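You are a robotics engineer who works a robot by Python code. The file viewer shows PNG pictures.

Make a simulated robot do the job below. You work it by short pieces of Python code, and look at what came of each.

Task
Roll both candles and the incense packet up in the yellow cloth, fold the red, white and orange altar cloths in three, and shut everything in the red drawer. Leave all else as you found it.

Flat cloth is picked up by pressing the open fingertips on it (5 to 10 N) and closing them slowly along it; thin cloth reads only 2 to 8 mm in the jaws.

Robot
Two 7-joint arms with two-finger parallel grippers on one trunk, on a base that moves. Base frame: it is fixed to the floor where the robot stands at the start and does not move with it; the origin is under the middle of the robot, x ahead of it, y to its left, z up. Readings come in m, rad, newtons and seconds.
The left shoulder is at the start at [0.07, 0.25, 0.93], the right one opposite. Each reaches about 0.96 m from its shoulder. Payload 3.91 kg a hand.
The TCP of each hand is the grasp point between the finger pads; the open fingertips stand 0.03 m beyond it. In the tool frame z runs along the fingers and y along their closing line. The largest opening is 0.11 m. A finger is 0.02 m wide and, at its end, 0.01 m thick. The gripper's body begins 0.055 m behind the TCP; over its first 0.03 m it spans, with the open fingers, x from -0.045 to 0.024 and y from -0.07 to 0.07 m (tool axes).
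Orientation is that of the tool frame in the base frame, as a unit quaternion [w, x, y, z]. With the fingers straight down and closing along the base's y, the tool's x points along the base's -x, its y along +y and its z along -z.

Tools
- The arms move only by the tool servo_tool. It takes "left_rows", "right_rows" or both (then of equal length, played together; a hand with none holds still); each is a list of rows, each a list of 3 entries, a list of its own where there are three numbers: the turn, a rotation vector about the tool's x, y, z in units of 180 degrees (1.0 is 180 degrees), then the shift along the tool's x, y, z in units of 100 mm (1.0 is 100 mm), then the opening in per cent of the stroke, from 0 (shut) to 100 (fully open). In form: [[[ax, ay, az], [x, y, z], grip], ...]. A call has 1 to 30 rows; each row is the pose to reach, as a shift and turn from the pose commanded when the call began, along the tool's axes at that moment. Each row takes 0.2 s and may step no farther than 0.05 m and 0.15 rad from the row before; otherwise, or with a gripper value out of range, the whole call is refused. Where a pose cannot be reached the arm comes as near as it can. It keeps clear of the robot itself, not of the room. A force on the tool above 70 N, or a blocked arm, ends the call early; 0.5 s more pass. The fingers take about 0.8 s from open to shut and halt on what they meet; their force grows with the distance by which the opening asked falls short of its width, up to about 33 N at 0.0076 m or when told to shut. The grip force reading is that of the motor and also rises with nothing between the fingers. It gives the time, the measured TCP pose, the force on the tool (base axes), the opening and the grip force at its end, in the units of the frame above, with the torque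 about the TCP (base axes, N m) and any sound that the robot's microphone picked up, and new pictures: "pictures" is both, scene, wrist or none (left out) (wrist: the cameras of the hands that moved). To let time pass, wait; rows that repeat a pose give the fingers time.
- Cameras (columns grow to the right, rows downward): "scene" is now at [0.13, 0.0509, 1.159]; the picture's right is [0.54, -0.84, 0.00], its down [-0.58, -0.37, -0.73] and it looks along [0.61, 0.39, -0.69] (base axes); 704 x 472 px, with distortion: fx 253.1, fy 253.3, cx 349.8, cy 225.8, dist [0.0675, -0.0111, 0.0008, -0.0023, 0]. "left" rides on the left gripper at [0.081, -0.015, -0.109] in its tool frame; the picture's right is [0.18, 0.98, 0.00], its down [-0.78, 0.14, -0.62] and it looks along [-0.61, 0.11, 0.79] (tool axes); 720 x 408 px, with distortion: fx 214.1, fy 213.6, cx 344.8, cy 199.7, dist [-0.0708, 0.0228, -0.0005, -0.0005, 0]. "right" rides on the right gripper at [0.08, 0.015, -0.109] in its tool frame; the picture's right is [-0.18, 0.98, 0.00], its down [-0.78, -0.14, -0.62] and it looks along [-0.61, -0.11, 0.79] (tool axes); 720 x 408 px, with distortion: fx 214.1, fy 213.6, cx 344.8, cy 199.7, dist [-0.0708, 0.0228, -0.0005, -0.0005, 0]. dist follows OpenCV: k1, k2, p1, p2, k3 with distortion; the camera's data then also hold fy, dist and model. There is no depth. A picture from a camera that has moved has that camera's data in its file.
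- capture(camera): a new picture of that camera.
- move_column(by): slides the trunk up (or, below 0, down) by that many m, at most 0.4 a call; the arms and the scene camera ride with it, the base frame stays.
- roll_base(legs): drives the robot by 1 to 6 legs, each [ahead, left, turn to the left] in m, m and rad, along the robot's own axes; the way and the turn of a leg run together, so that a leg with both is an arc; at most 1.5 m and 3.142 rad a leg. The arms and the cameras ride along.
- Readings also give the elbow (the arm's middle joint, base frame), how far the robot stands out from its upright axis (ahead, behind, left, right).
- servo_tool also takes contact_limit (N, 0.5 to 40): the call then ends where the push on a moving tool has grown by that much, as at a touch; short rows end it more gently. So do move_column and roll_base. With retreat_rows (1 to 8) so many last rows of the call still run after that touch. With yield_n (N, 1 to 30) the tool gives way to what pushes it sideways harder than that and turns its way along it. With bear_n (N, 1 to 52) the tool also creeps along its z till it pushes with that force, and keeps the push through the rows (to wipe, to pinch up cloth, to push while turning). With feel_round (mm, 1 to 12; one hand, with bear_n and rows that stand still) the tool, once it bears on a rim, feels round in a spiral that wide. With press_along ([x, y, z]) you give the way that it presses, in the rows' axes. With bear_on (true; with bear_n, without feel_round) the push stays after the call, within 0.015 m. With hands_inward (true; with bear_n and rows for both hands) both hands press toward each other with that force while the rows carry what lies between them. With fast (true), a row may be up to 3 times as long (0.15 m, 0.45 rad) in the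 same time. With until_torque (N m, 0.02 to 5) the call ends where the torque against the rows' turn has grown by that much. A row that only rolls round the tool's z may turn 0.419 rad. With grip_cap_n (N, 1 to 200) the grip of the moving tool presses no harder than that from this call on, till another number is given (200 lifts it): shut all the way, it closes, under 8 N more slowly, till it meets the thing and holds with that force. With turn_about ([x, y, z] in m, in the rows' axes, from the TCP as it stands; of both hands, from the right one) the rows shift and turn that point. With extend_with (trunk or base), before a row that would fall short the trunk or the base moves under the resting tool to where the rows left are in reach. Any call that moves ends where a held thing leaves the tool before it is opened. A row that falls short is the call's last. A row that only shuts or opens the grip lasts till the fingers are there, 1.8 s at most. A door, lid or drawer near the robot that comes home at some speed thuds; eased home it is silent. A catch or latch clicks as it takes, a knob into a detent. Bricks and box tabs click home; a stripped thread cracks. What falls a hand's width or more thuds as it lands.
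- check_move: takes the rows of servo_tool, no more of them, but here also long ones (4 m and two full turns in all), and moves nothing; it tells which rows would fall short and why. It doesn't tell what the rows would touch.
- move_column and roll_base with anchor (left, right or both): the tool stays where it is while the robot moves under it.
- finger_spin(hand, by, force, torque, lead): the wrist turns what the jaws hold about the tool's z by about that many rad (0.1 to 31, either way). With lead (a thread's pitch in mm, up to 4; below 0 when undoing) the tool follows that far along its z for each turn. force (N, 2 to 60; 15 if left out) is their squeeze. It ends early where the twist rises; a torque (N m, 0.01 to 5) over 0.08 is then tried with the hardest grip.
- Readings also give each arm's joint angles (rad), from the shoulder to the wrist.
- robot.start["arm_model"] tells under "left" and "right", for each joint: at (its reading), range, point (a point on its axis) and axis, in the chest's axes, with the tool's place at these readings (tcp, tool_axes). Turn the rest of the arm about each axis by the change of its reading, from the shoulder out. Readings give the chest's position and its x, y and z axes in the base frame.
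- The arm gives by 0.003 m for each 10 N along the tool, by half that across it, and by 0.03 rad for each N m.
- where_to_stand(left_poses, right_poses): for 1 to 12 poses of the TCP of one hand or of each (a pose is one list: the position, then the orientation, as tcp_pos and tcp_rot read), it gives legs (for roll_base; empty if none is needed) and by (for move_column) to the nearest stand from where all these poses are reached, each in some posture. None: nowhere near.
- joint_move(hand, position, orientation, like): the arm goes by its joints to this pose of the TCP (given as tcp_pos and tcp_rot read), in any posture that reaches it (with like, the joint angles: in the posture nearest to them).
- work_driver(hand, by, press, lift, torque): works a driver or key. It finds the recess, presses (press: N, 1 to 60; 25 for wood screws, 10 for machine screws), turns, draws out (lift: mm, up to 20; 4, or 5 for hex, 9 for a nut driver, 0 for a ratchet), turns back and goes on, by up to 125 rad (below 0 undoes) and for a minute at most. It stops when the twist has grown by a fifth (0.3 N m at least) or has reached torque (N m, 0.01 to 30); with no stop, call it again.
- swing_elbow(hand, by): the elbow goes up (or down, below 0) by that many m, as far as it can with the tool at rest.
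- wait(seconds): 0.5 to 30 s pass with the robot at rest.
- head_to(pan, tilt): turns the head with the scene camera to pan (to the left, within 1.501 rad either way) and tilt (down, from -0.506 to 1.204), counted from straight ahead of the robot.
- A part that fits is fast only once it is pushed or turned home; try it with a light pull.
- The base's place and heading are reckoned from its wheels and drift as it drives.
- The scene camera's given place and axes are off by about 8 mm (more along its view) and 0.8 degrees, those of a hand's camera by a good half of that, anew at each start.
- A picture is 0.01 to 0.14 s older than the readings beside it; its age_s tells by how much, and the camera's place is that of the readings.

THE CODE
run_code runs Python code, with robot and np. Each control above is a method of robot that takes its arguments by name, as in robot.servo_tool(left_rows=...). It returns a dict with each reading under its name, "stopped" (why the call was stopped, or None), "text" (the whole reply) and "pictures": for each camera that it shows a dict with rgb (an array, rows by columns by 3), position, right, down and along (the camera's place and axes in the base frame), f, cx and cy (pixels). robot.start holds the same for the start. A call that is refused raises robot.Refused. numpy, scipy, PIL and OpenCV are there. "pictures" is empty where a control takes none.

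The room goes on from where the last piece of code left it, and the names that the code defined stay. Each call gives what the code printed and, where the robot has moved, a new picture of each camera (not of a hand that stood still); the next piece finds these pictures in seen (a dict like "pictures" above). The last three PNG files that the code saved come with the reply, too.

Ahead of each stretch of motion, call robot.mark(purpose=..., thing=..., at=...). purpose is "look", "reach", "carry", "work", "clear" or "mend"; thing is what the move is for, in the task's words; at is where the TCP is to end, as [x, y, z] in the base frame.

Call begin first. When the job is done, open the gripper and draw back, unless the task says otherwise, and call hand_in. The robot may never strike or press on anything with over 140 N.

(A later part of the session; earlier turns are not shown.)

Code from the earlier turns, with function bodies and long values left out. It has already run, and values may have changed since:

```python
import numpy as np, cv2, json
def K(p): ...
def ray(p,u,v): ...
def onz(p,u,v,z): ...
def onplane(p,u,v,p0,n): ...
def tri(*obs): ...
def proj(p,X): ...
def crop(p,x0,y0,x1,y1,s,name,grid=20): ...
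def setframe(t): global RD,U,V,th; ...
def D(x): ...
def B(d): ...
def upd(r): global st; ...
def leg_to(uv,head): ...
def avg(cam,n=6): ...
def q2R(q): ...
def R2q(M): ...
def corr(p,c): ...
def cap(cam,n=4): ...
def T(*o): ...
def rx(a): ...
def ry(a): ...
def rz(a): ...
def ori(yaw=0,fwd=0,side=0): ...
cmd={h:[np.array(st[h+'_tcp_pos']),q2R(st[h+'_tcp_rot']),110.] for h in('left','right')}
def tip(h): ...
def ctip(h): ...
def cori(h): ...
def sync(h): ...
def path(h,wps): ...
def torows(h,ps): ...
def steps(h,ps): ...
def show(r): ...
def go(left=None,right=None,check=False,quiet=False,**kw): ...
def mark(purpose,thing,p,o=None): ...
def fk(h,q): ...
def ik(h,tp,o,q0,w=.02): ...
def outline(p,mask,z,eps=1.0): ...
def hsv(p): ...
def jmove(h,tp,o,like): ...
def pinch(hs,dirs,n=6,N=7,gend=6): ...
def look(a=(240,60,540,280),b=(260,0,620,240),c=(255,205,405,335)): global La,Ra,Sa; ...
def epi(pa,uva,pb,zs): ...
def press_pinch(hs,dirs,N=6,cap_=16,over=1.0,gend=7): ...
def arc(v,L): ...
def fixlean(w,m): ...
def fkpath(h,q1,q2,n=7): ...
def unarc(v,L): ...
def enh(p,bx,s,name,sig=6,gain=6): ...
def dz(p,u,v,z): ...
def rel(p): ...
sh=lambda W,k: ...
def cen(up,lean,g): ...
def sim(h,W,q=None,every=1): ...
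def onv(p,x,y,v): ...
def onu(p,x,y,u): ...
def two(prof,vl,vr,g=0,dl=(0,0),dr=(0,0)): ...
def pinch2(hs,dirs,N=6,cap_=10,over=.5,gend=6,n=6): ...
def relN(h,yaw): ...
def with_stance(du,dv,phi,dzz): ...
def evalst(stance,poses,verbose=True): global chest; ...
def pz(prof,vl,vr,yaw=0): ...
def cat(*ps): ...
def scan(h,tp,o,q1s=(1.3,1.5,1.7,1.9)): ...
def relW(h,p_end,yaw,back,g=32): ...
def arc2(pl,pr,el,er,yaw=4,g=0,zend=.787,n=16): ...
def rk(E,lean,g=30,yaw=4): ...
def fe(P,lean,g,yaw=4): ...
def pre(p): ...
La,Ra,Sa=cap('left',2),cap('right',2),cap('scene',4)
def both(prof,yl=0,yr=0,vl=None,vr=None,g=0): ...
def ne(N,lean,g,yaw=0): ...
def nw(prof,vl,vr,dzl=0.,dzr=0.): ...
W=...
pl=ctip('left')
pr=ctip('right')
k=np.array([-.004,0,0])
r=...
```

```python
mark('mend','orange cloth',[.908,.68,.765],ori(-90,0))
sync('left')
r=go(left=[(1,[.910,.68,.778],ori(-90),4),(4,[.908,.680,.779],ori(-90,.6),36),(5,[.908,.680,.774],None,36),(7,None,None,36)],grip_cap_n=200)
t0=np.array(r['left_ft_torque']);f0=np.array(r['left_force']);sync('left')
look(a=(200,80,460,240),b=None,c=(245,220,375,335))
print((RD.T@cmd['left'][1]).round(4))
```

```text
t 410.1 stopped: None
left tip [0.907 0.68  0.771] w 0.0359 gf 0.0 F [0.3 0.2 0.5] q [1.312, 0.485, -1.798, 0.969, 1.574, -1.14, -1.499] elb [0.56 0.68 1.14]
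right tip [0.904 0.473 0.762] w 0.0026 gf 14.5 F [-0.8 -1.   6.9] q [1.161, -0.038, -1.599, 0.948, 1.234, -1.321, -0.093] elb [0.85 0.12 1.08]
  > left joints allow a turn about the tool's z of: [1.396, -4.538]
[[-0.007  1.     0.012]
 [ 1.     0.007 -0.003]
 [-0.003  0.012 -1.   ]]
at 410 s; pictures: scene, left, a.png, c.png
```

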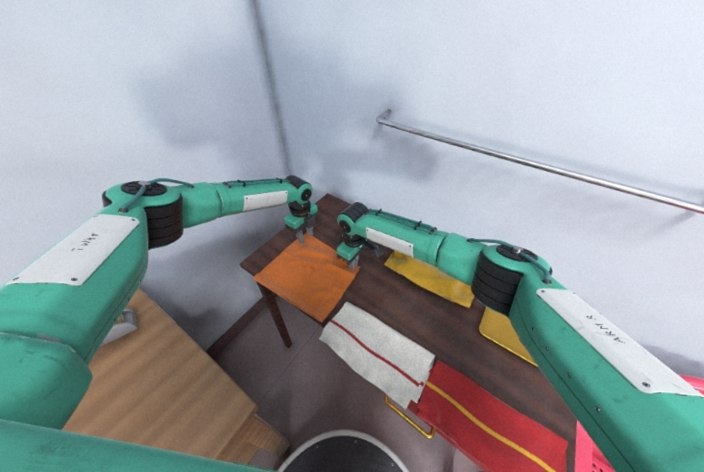

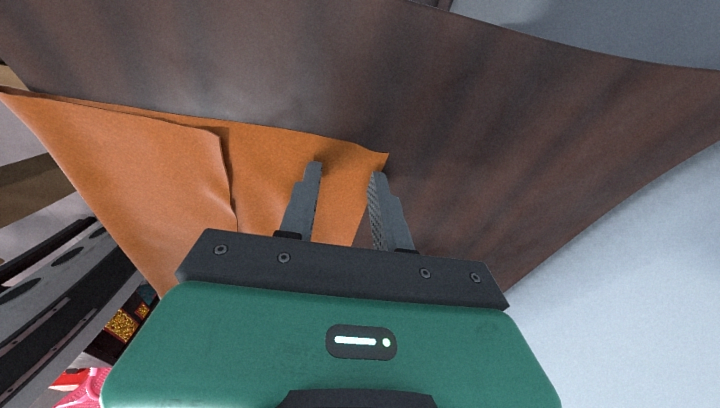

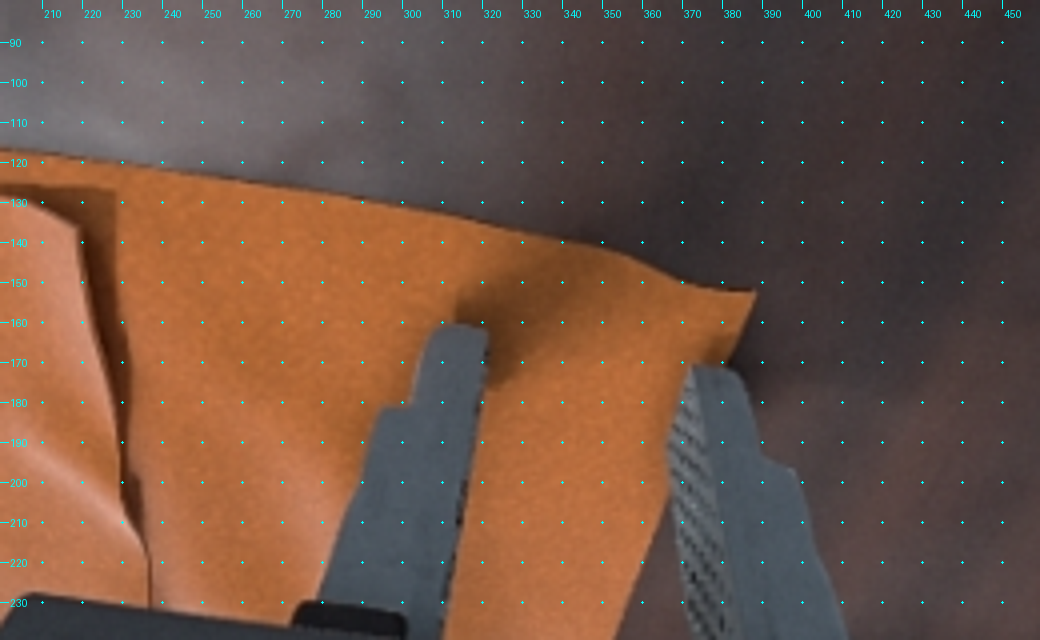

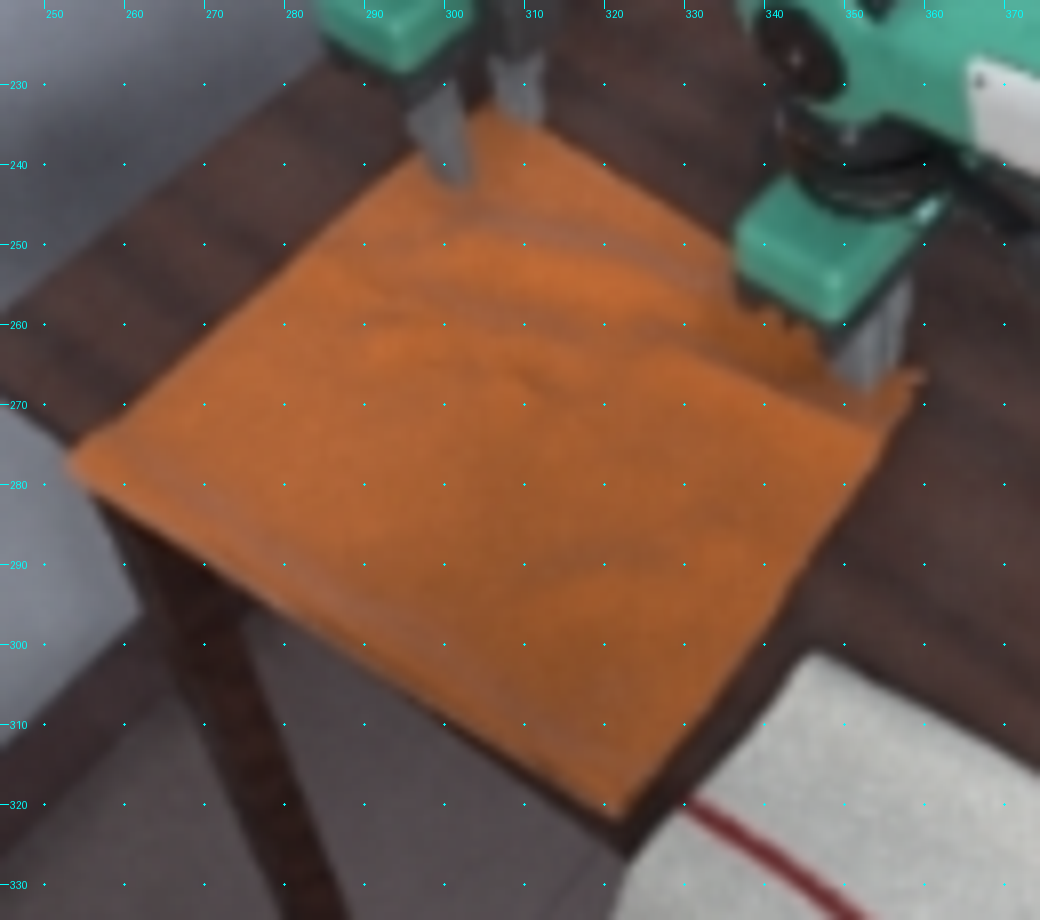

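```python
r=go(left=[(1,[.907,.68,.766],ori(-90,.6),36),(5,None,None,36)],bear_n=8,bear_on=True)
t1=np.array(r['left_ft_torque']);f1=np.array(r['left_force']);dt=RD.T@(t1-t0);df=RD.T@(f1-f0);print(dt,df,'r_u',(-.03*df[0]-dt[1])/df[2],'r_v',(dt[0]-.03*df[1])/df[2])
```

```text
t 411.3 stopped: None
left tip [0.907 0.681 0.766] w 0.0359 gf 0.0 F [-0.6  0.1  8.5] q [1.304, 0.473, -1.798, 0.948, 1.569, -1.138, -1.513] elb [0.56 0.68 1.14]
right tip [0.904 0.473 0.762] w 0.0026 gf 14.1 F [-0.1 -0.5  6.6] q [1.159, -0.038, -1.599, 0.944, 1.234, -1.319, -0.096] elb [0.85 0.12 1.08]
  > left joints allow a turn about the tool's z of: [1.396, -4.538]
[0.012 0.038 0.02 ] [-0.882 -0.147  8.   ] r_u -0.001469921984319052 r_v 0.00202220902975324
at 411 s; pictures: scene, left
```

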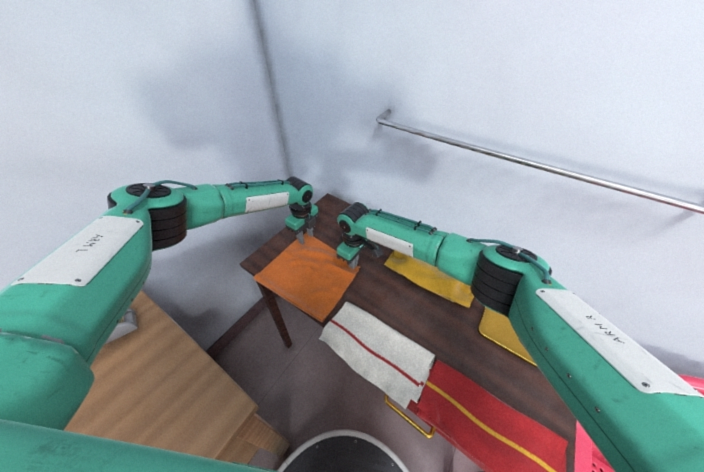

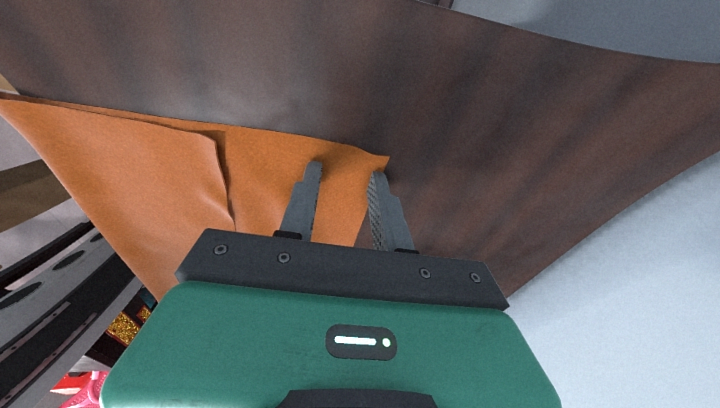

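```python
cmd['left'][2]=36
p=ctip('left')
r=go(left=[(1,None,None,36),(9,p+[-.002,0,0],None,6),(11,None,None,0)],bear_n=8,grip_cap_n=12)
look(a=(200,80,460,240),b=(300,40,620,240),c=(245,220,375,335))
```

```text
t 415.9 stopped: None
left tip [0.906 0.68  0.766] w 0.0026 gf 14.4 F [ 0.2 -0.4  8.1] q [1.3, 0.476, -1.791, 0.953, 1.567, -1.14, -1.517] elb [0.56 0.68 1.14]
right tip [0.904 0.473 0.762] w 0.0026 gf 14.7 F [-0.2 -0.4  6.3] q [1.159, -0.038, -1.599, 0.946, 1.232, -1.319, -0.094] elb [0.85 0.12 1.08]
  > left joints allow a turn about the tool's z of: [1.396, -4.538]
at 416 s; pictures: scene, left, a.png, b.png, c.png
```

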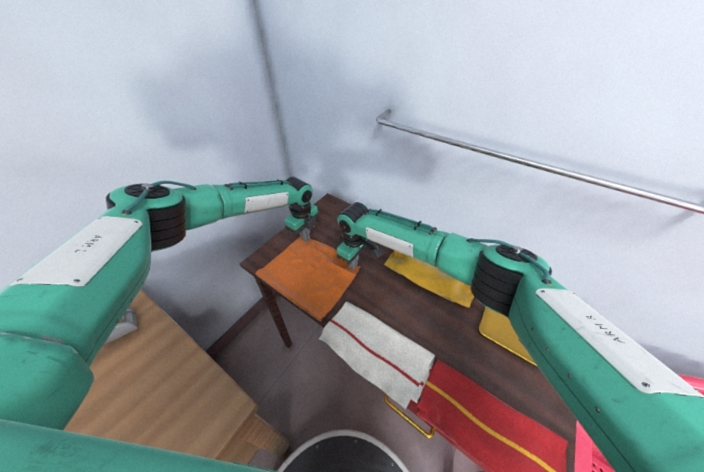

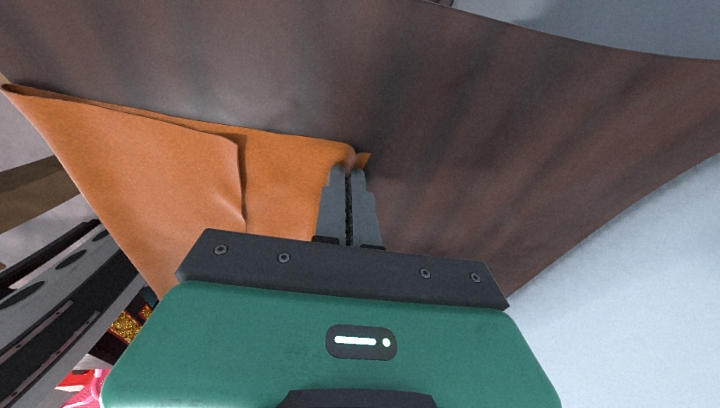

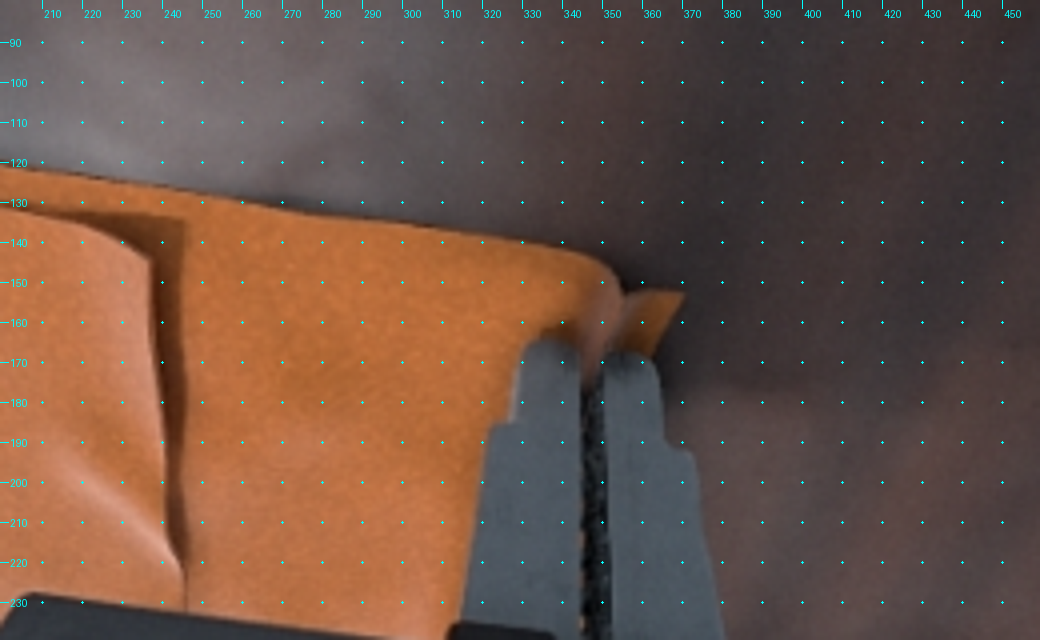

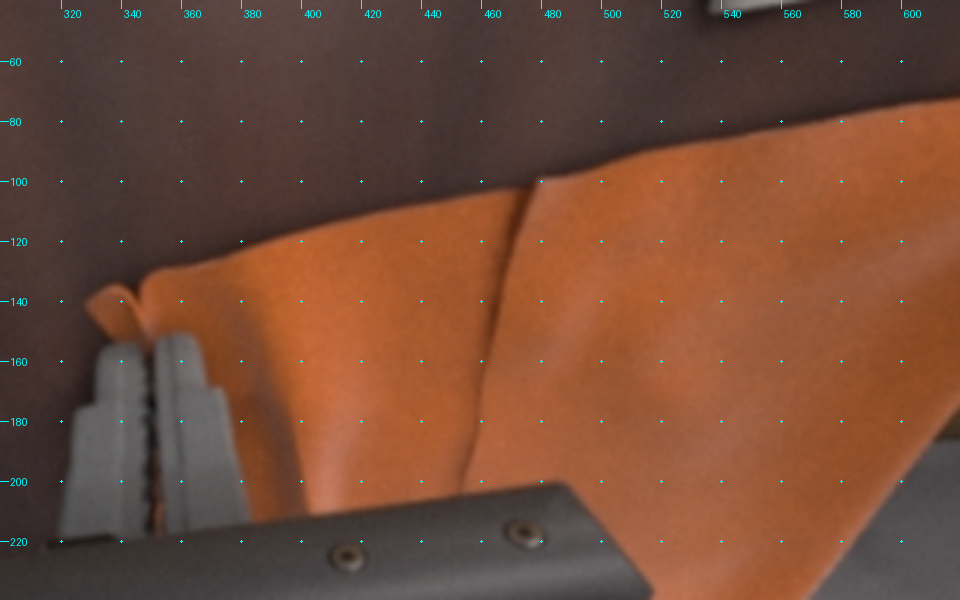

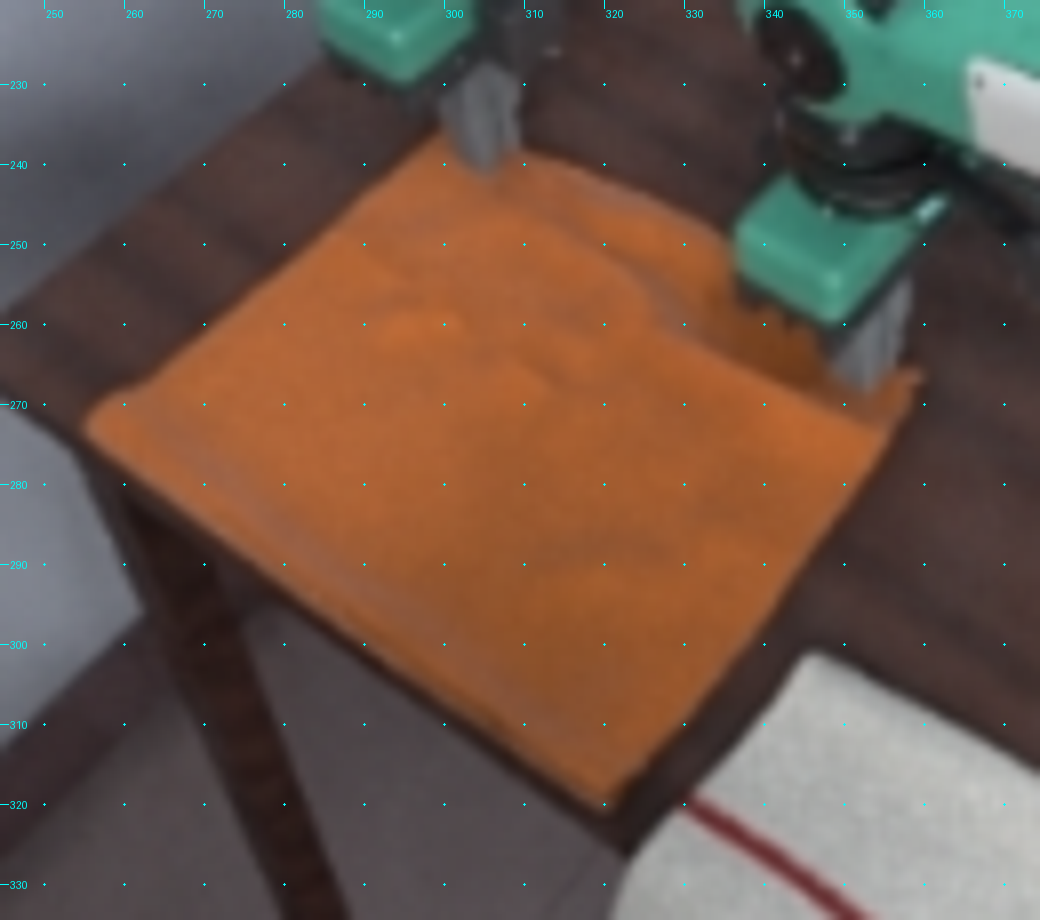

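```python
print('apex',T((Sa,255,272.5),(La,2,86)),dz(Sa,255,272.5,.767),dz(Sa,320,321,.768))
print('inner',[dz(La,*x,.771).tolist() for x in[(237,144),(240,190),(246,228)]],[dz(Ra,*x,.767).tolist() for x in[(479,99),(465,145),(455,200)]])
```

```text
apex (array([0.703, 0.708, 0.767]), [0.0023, 0.0023]) [0.703 0.711 0.767] [0.698 0.44  0.768]
inner [[0.8333, 0.6956, 0.771], [0.8309, 0.6575, 0.771], [0.8309, 0.6158, 0.771]] [[0.8133, 0.4421, 0.767], [0.8177, 0.4734, 0.767], [0.8184, 0.5256, 0.767]]
at 416 s; pictures: none, as the robot has not moved
```

```python
W={}
for h,e,y in(('left',(.758,.681),-90),('right',(.747,.468),90)):
    p=tip(h);L=p[0]-e[0]
    W[h]=[(row,[p[0]-f*L,p[1]+f*(e[1]-p[1]),z],ori(y,ln),0) for row,f,z,ln in((3,.04,.795,-3),(6,.22,.825,5),(9,.52,.834,15),(12,.8,.818,25),(15,1.,.788,34))]
    sim(h,W[h],every=5)
mark('work','orange cloth',[.758,.681,.786],ori(-90,34))
r=go(**W);sync('left');sync('right')
look(a=(240,70,480,250),b=(220,60,460,240),c=(245,220,375,335))
```

```text
l 5 [0.885 0.68  0.817] [ 1.375  0.599 -1.79   1.166  1.542 -1.164 -1.423] 0.0 elb [0.531 0.71  1.17 ] wr [0.876 0.68  1.037]
l 10 [0.815 0.681 0.831] [ 1.356  0.924 -1.793  1.623  1.291 -0.884 -1.209] 0.0 elb [0.413 0.763 1.182] wr [0.745 0.68  1.04 ]
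l 15 [0.758 0.681 0.788] [ 1.143  1.114 -1.763  1.787  0.848 -0.525 -0.955] 0.0 elb [0.327 0.769 1.157] wr [0.635 0.681 0.97 ]
r 5 [0.881 0.472 0.817] [ 1.224 -0.006 -1.593  1.122  1.222 -1.408  0.037] 0.0 elb [0.864 0.108 1.104] wr [0.872 0.472 1.037]
r 10 [0.807 0.47  0.831] [ 1.253 -0.057 -1.728  1.404  0.979 -1.517  0.421] 0.0 elb [0.857 0.127 1.112] wr [0.738 0.47  1.04 ]
r 15 [0.747 0.468 0.788] [ 1.183 -0.21  -1.921  1.413  0.747 -1.633  0.676] 0.0 elb [0.812 0.171 1.087] wr [0.624 0.468 0.97 ]
t 419.5 stopped: None
left tip [0.756 0.681 0.784] w 0.0026 gf 13.7 F [ 0.9 -1.3  0.5] q [1.143, 1.112, -1.77, 1.794, 0.829, -0.532, -0.934] elb [0.33 0.77 1.16]
right tip [0.748 0.468 0.784] w 0.0026 gf 13.6 F [0.3 0.5 0.3] q [1.183, -0.211, -1.93, 1.414, 0.75, -1.635, 0.686] elb [0.81 0.17 1.09]
  > left joints allow a turn about the tool's z of: [2.793, -5.411]
  > right joints allow a turn about the tool's z of: [2.967, -3.84]
at 419 s; pictures: scene, right, left, a.png, b.png, c.png
```

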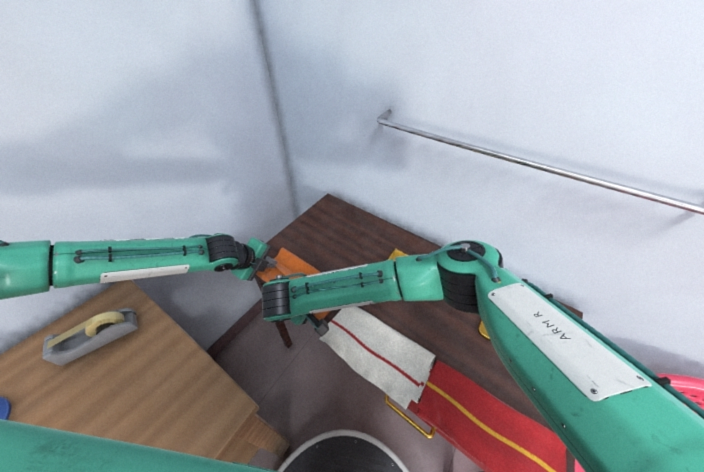

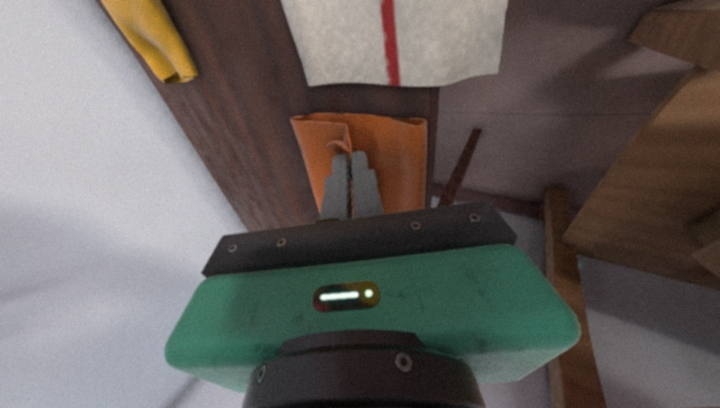

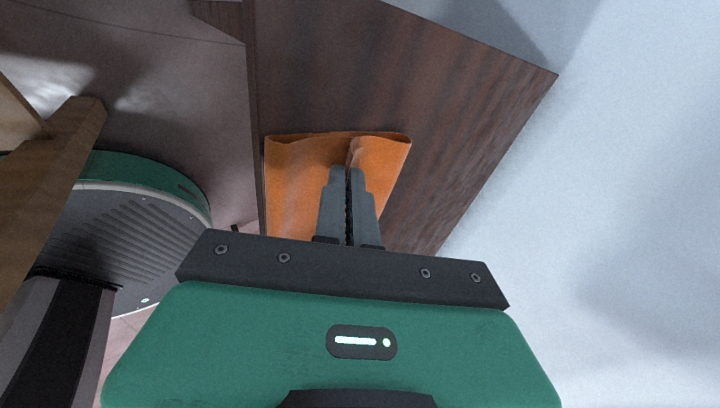

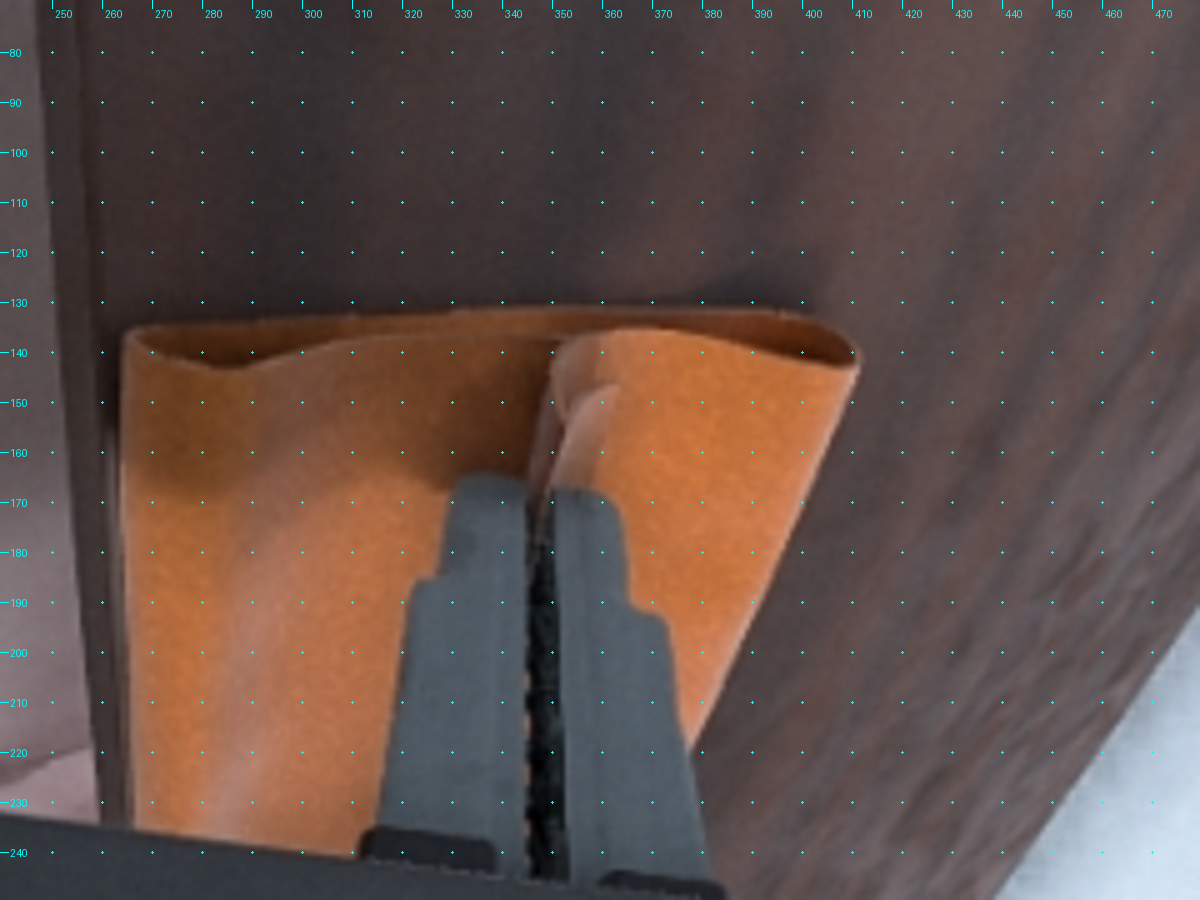

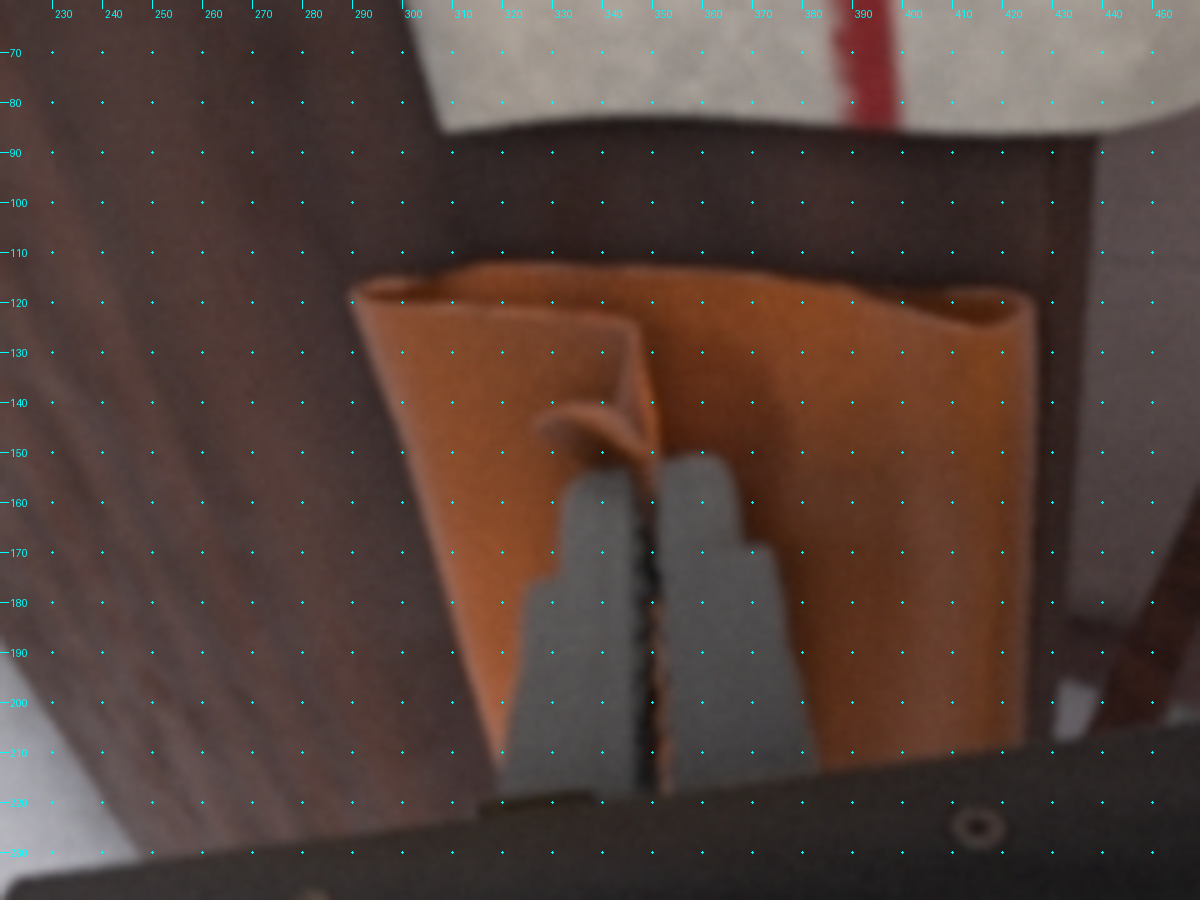

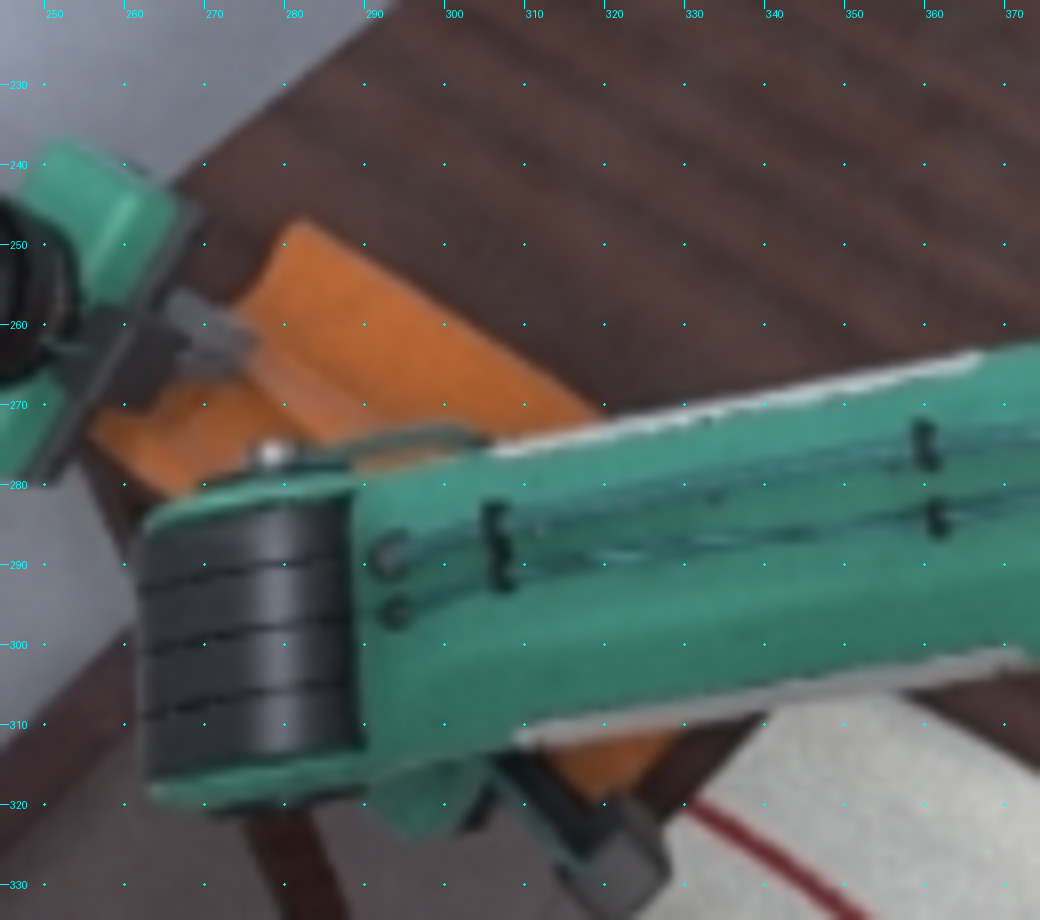

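```python
print('F',T((Sa,282,247),(La,411.5,141)),dz(Ra,289.5,118,.772),'apex',dz(La,264,138,.768),dz(Ra,426,120,.768))
def fw(prof,vl,vr,dul=0.,dzl=0.,dzr=0.):
    return dict(left=[(k,fe([u+dul,vl,z+dzl],l,g,0),ori(-90,l),g) for k,u,z,l,g in prof],right=[(k,fe([u,vr,z+dzr],l,g,0),ori(90,l),g) for k,u,z,l,g in prof])
W=fw([(3,.750,.795,25,25),(6,.768,.797,10,65),(9,.783,.792,2,104)],.668,.482,dul=.009)
r=go(**W,grip_cap_n=200)
look(a=(280,70,520,250),b=(180,60,420,240),c=(245,220,375,335))
```

```text
F (array([0.817, 0.705, 0.787]), [0.0012, 0.0012]) [0.815 0.441 0.772] apex [0.704 0.707 0.768] [0.694 0.442 0.768]
t 421.7 stopped: None
left tip [0.74  0.667 0.79 ] w 0.1036 gf 0.0 F [0.5 0.2 0.2] q [1.351, 0.92, -1.869, 1.66, 1.354, -1.079, -1.199] elb [0.41 0.76 1.18]
right tip [0.731 0.481 0.791] w 0.1036 gf 0.1 F [ 0.2 -0.4  0.3] q [1.133, -0.087, -1.663, 1.356, 1.114, -1.442, 0.37] elb [0.83 0.13 1.07]
  > left joints allow a turn about the tool's z of: [1.745, -4.189]
  > right joints allow a turn about the tool's z of: [2.967, -3.316]
at 422 s; pictures: scene, right, left, a.png, b.png, c.png
```

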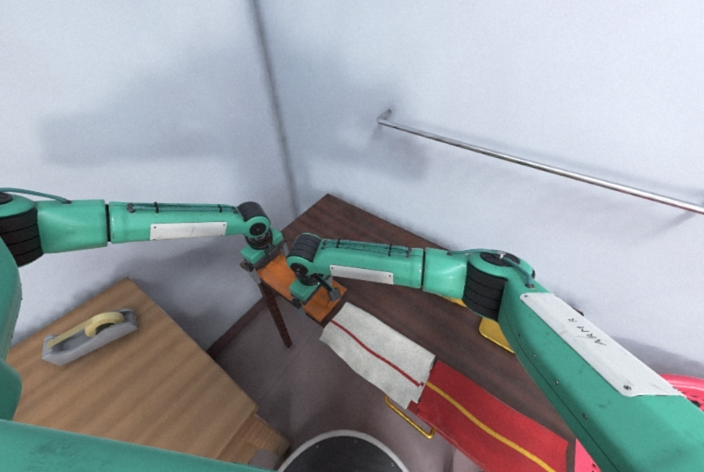

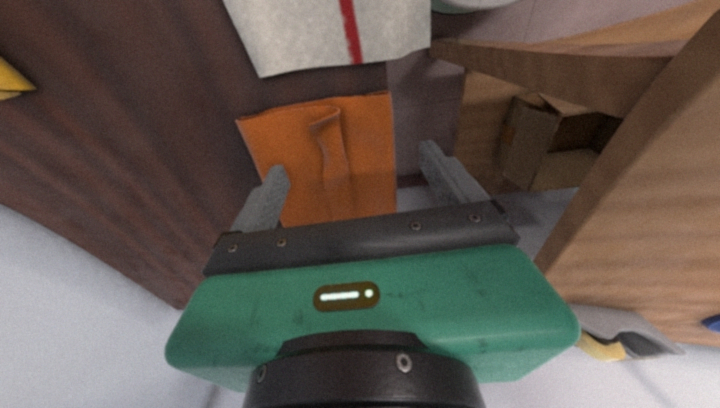

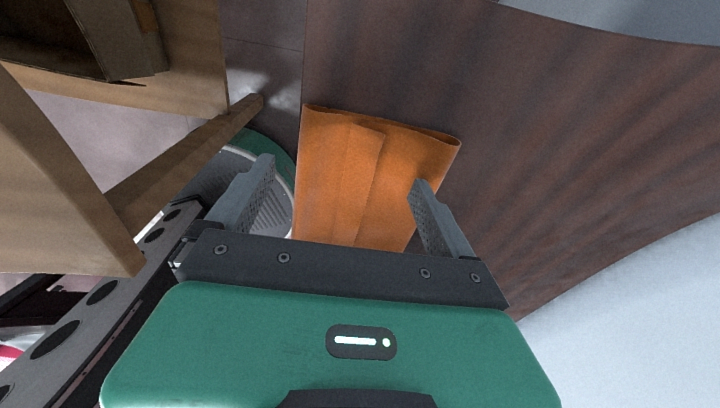

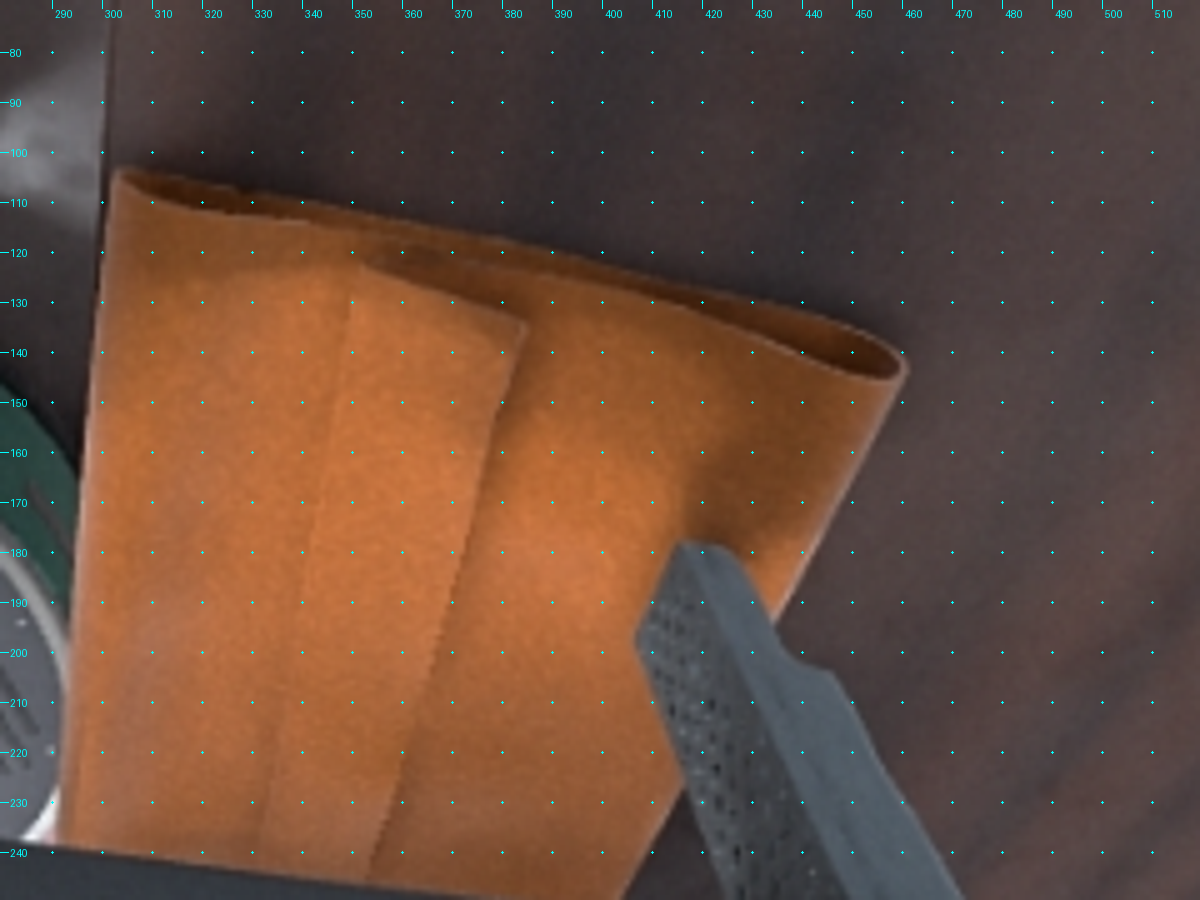

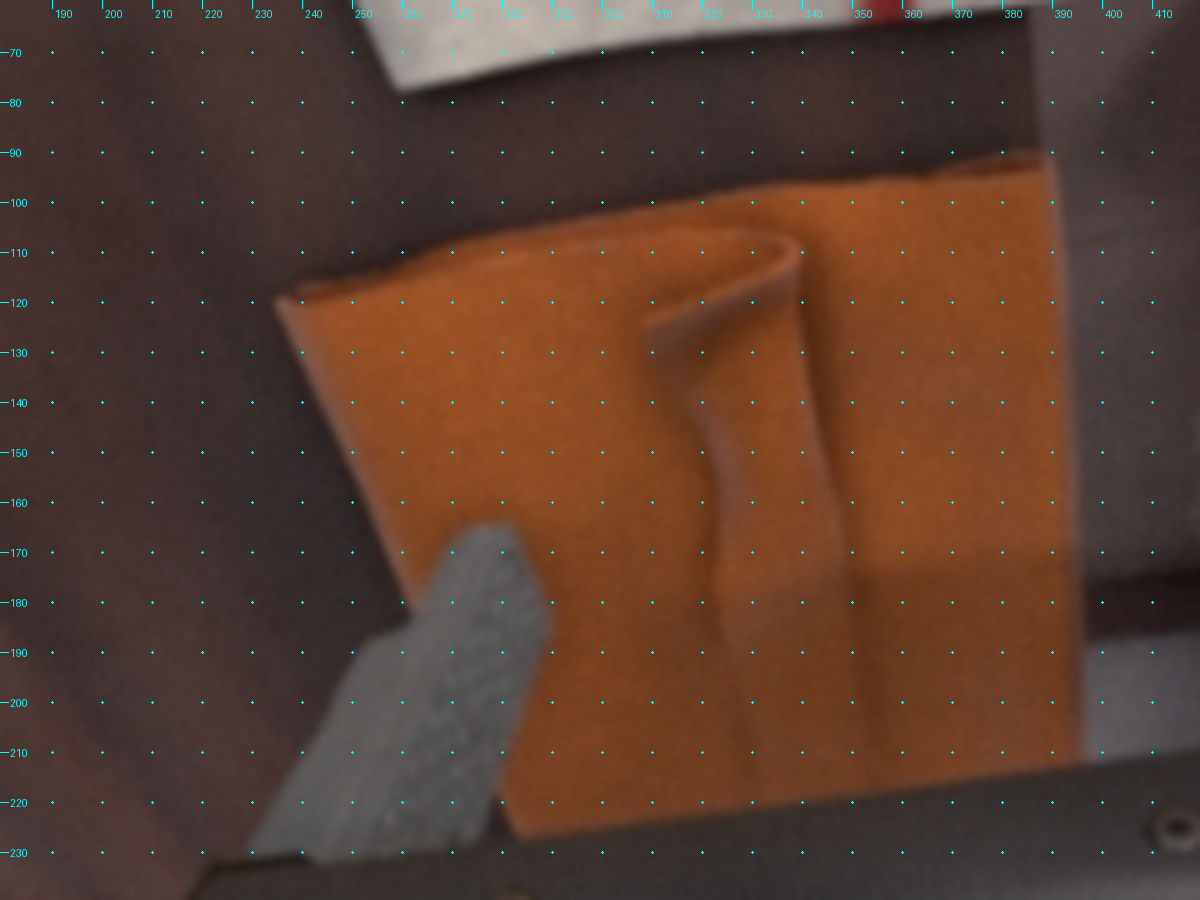

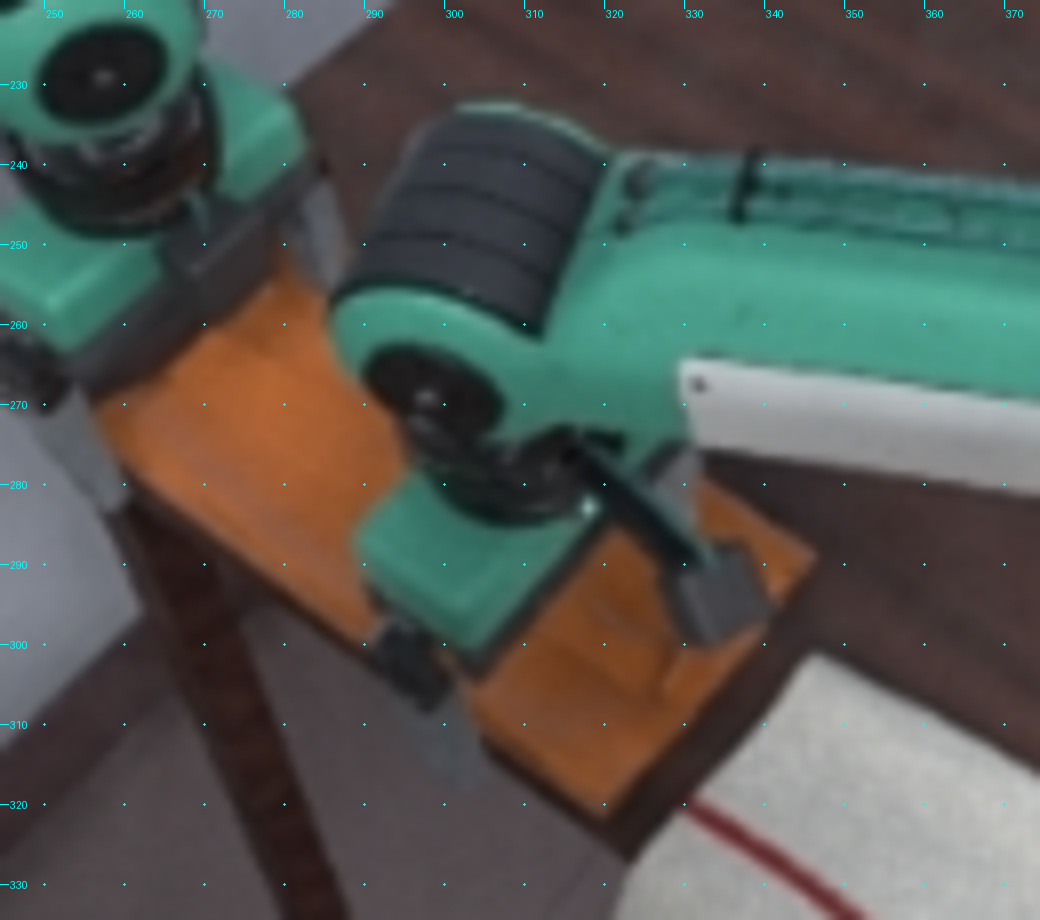

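```python
print([dz(La,*x,.774).tolist() for x in[(385,134),(372,180),(354,243),(349,125),(340,185),(461,143)]],[dz(Ra,*x,.772).tolist() for x in[(309,125),(323,160),(323,180),(329,210),(339,110),(348,170),(235,120)]])
W=fw([(2,.774,.778,2,104),(4,.771,.7690,2,104),(5,.771,.7690,2,104),(13,.730,.7690,2,104)],.662,.487,dul=.007,dzr=-.0023)
mark('work','orange cloth',fe([.69,.662,.769],2,104,0),ori(-90,2))
r=go(**W)
look(a=(280,60,560,250),b=(160,50,420,240),c=None)
```

```text
[[0.7678, 0.6983, 0.774], [0.7683, 0.6572, 0.774], [0.7695, 0.5755, 0.774], [0.74, 0.7004, 0.774], [0.7421, 0.6479, 0.774], [0.8296, 0.7019, 0.774]] [[0.7582, 0.4558, 0.772], [0.755, 0.4882, 0.772], [0.7602, 0.5087, 0.772], [0.7634, 0.5464, 0.772], [0.7324, 0.4487, 0.772], [0.7351, 0.5018, 0.772], [0.816, 0.4407, 0.772]]
t 424.6 stopped: None
left tip [0.685 0.662 0.767] w 0.1036 gf 0.1 F [0.4 0.2 0.3] q [1.314, 1.014, -1.916, 1.775, 1.265, -1.021, -1.141] elb [0.37 0.77 1.18]
right tip [0.677 0.487 0.766] w 0.1036 gf 0.0 F [ 0.  -0.2  0.2] q [1.07, -0.152, -1.7, 1.356, 1.054, -1.44, 0.452] elb [0.81 0.15 1.05]
  > left joints allow a turn about the tool's z of: [1.92, -4.189]
  > right joints allow a turn about the tool's z of: [2.793, -3.491]
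at 425 s; pictures: scene, right, left, a.png, b.png
```

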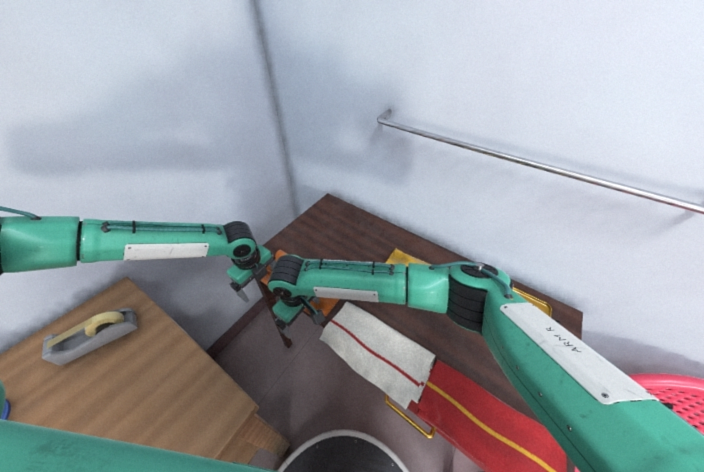

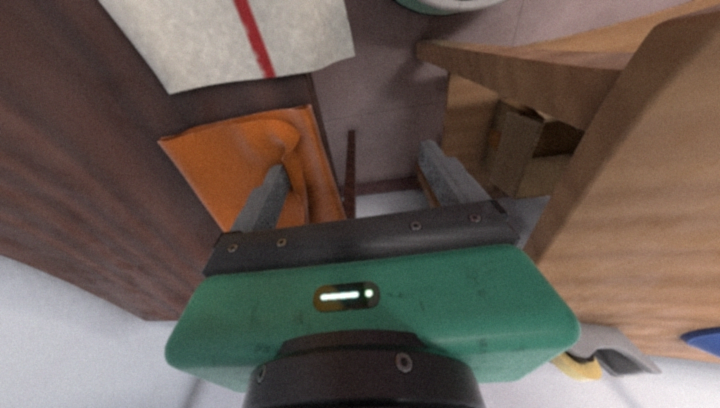

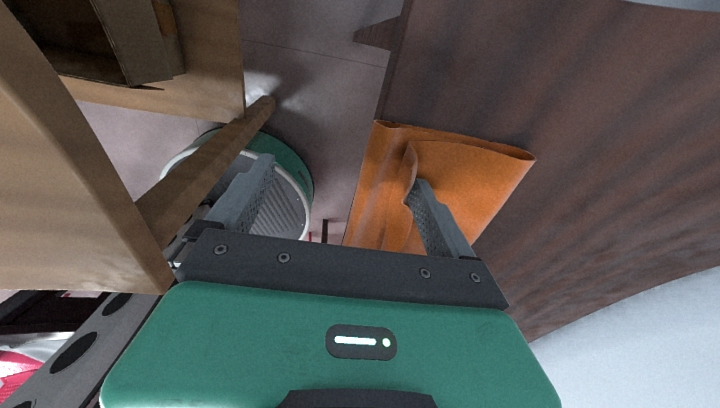

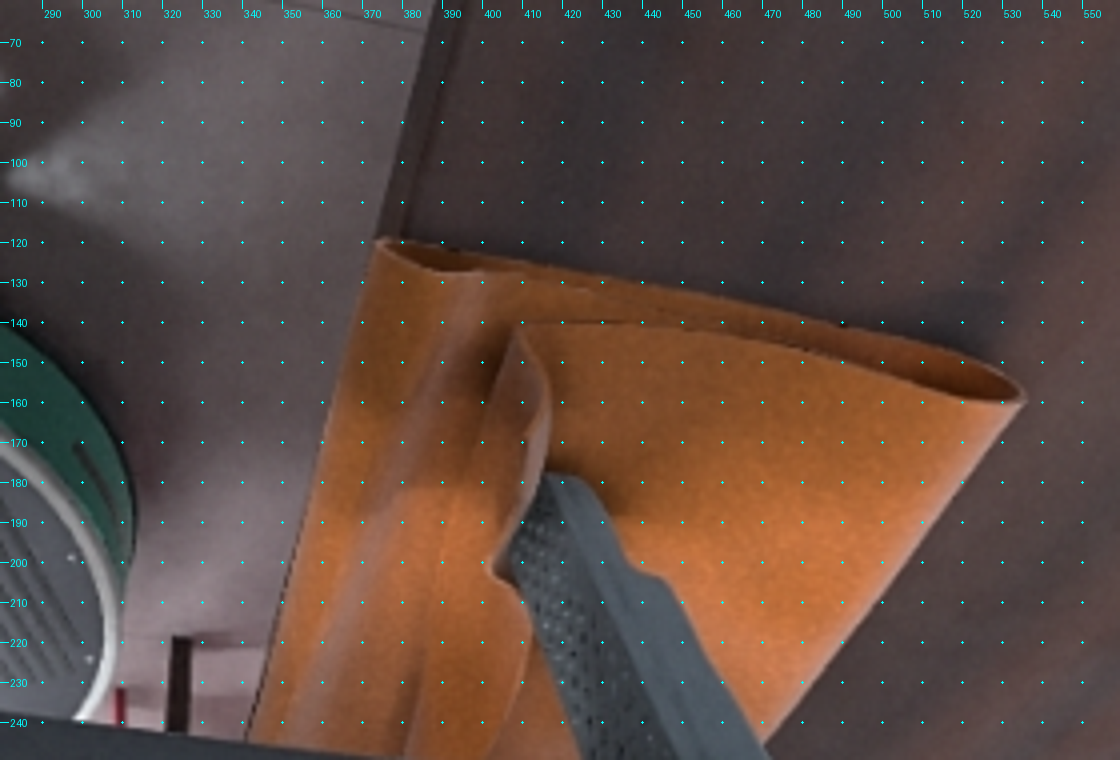

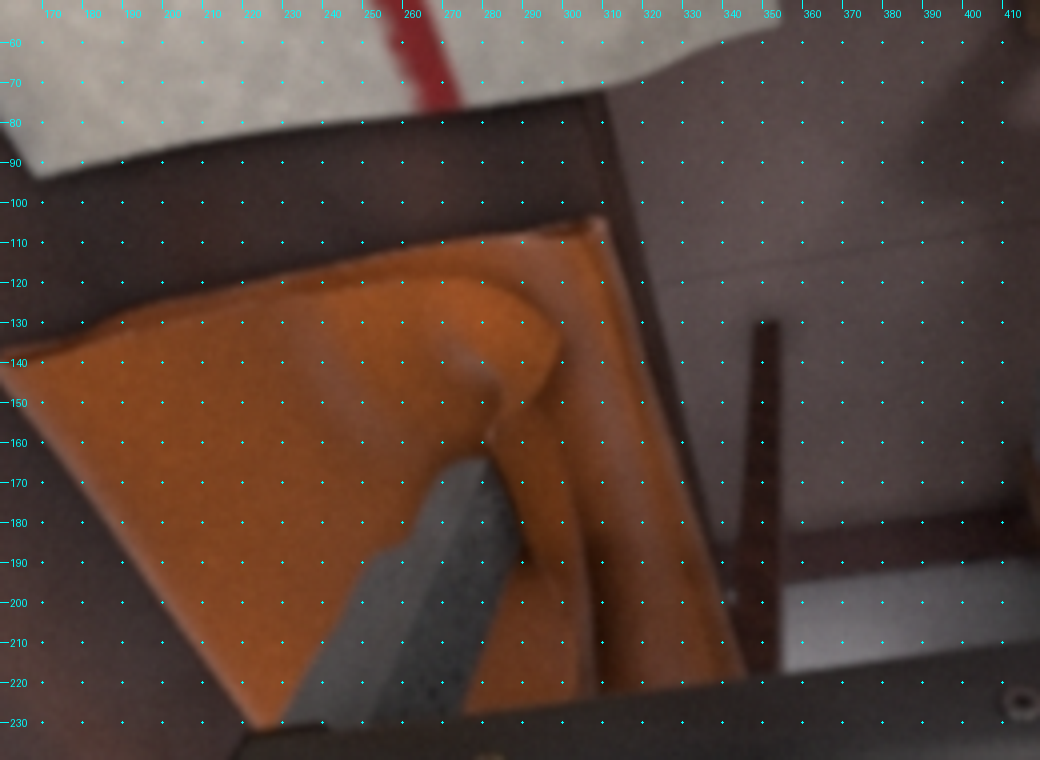

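```python
W=fw([(8,.690,.7690,2,104)],.662,.487,dul=.007,dzr=-.0023)
r=go(**W)
look(a=(330,60,610,250),b=(130,50,390,240),c=None)
```

```text
t 426.7 stopped: None
left tip [0.646 0.662 0.767] w 0.1036 gf 0.1 F [0.5 0.3 0.1] q [1.297, 1.1, -1.929, 1.862, 1.215, -1.011, -1.124] elb [0.34 0.77 1.18]
right tip [0.637 0.487 0.766] w 0.1036 gf 0.0 F [-0.  -0.1  0. ] q [1.051, -0.192, -1.726, 1.386, 1.037, -1.456, 0.529] elb [0.8  0.16 1.05]
  > left joints allow a turn about the tool's z of: [1.92, -4.189]
  > right joints allow a turn about the tool's z of: [2.793, -3.665]
at 427 s; pictures: scene, right, left, a.png, b.png
```

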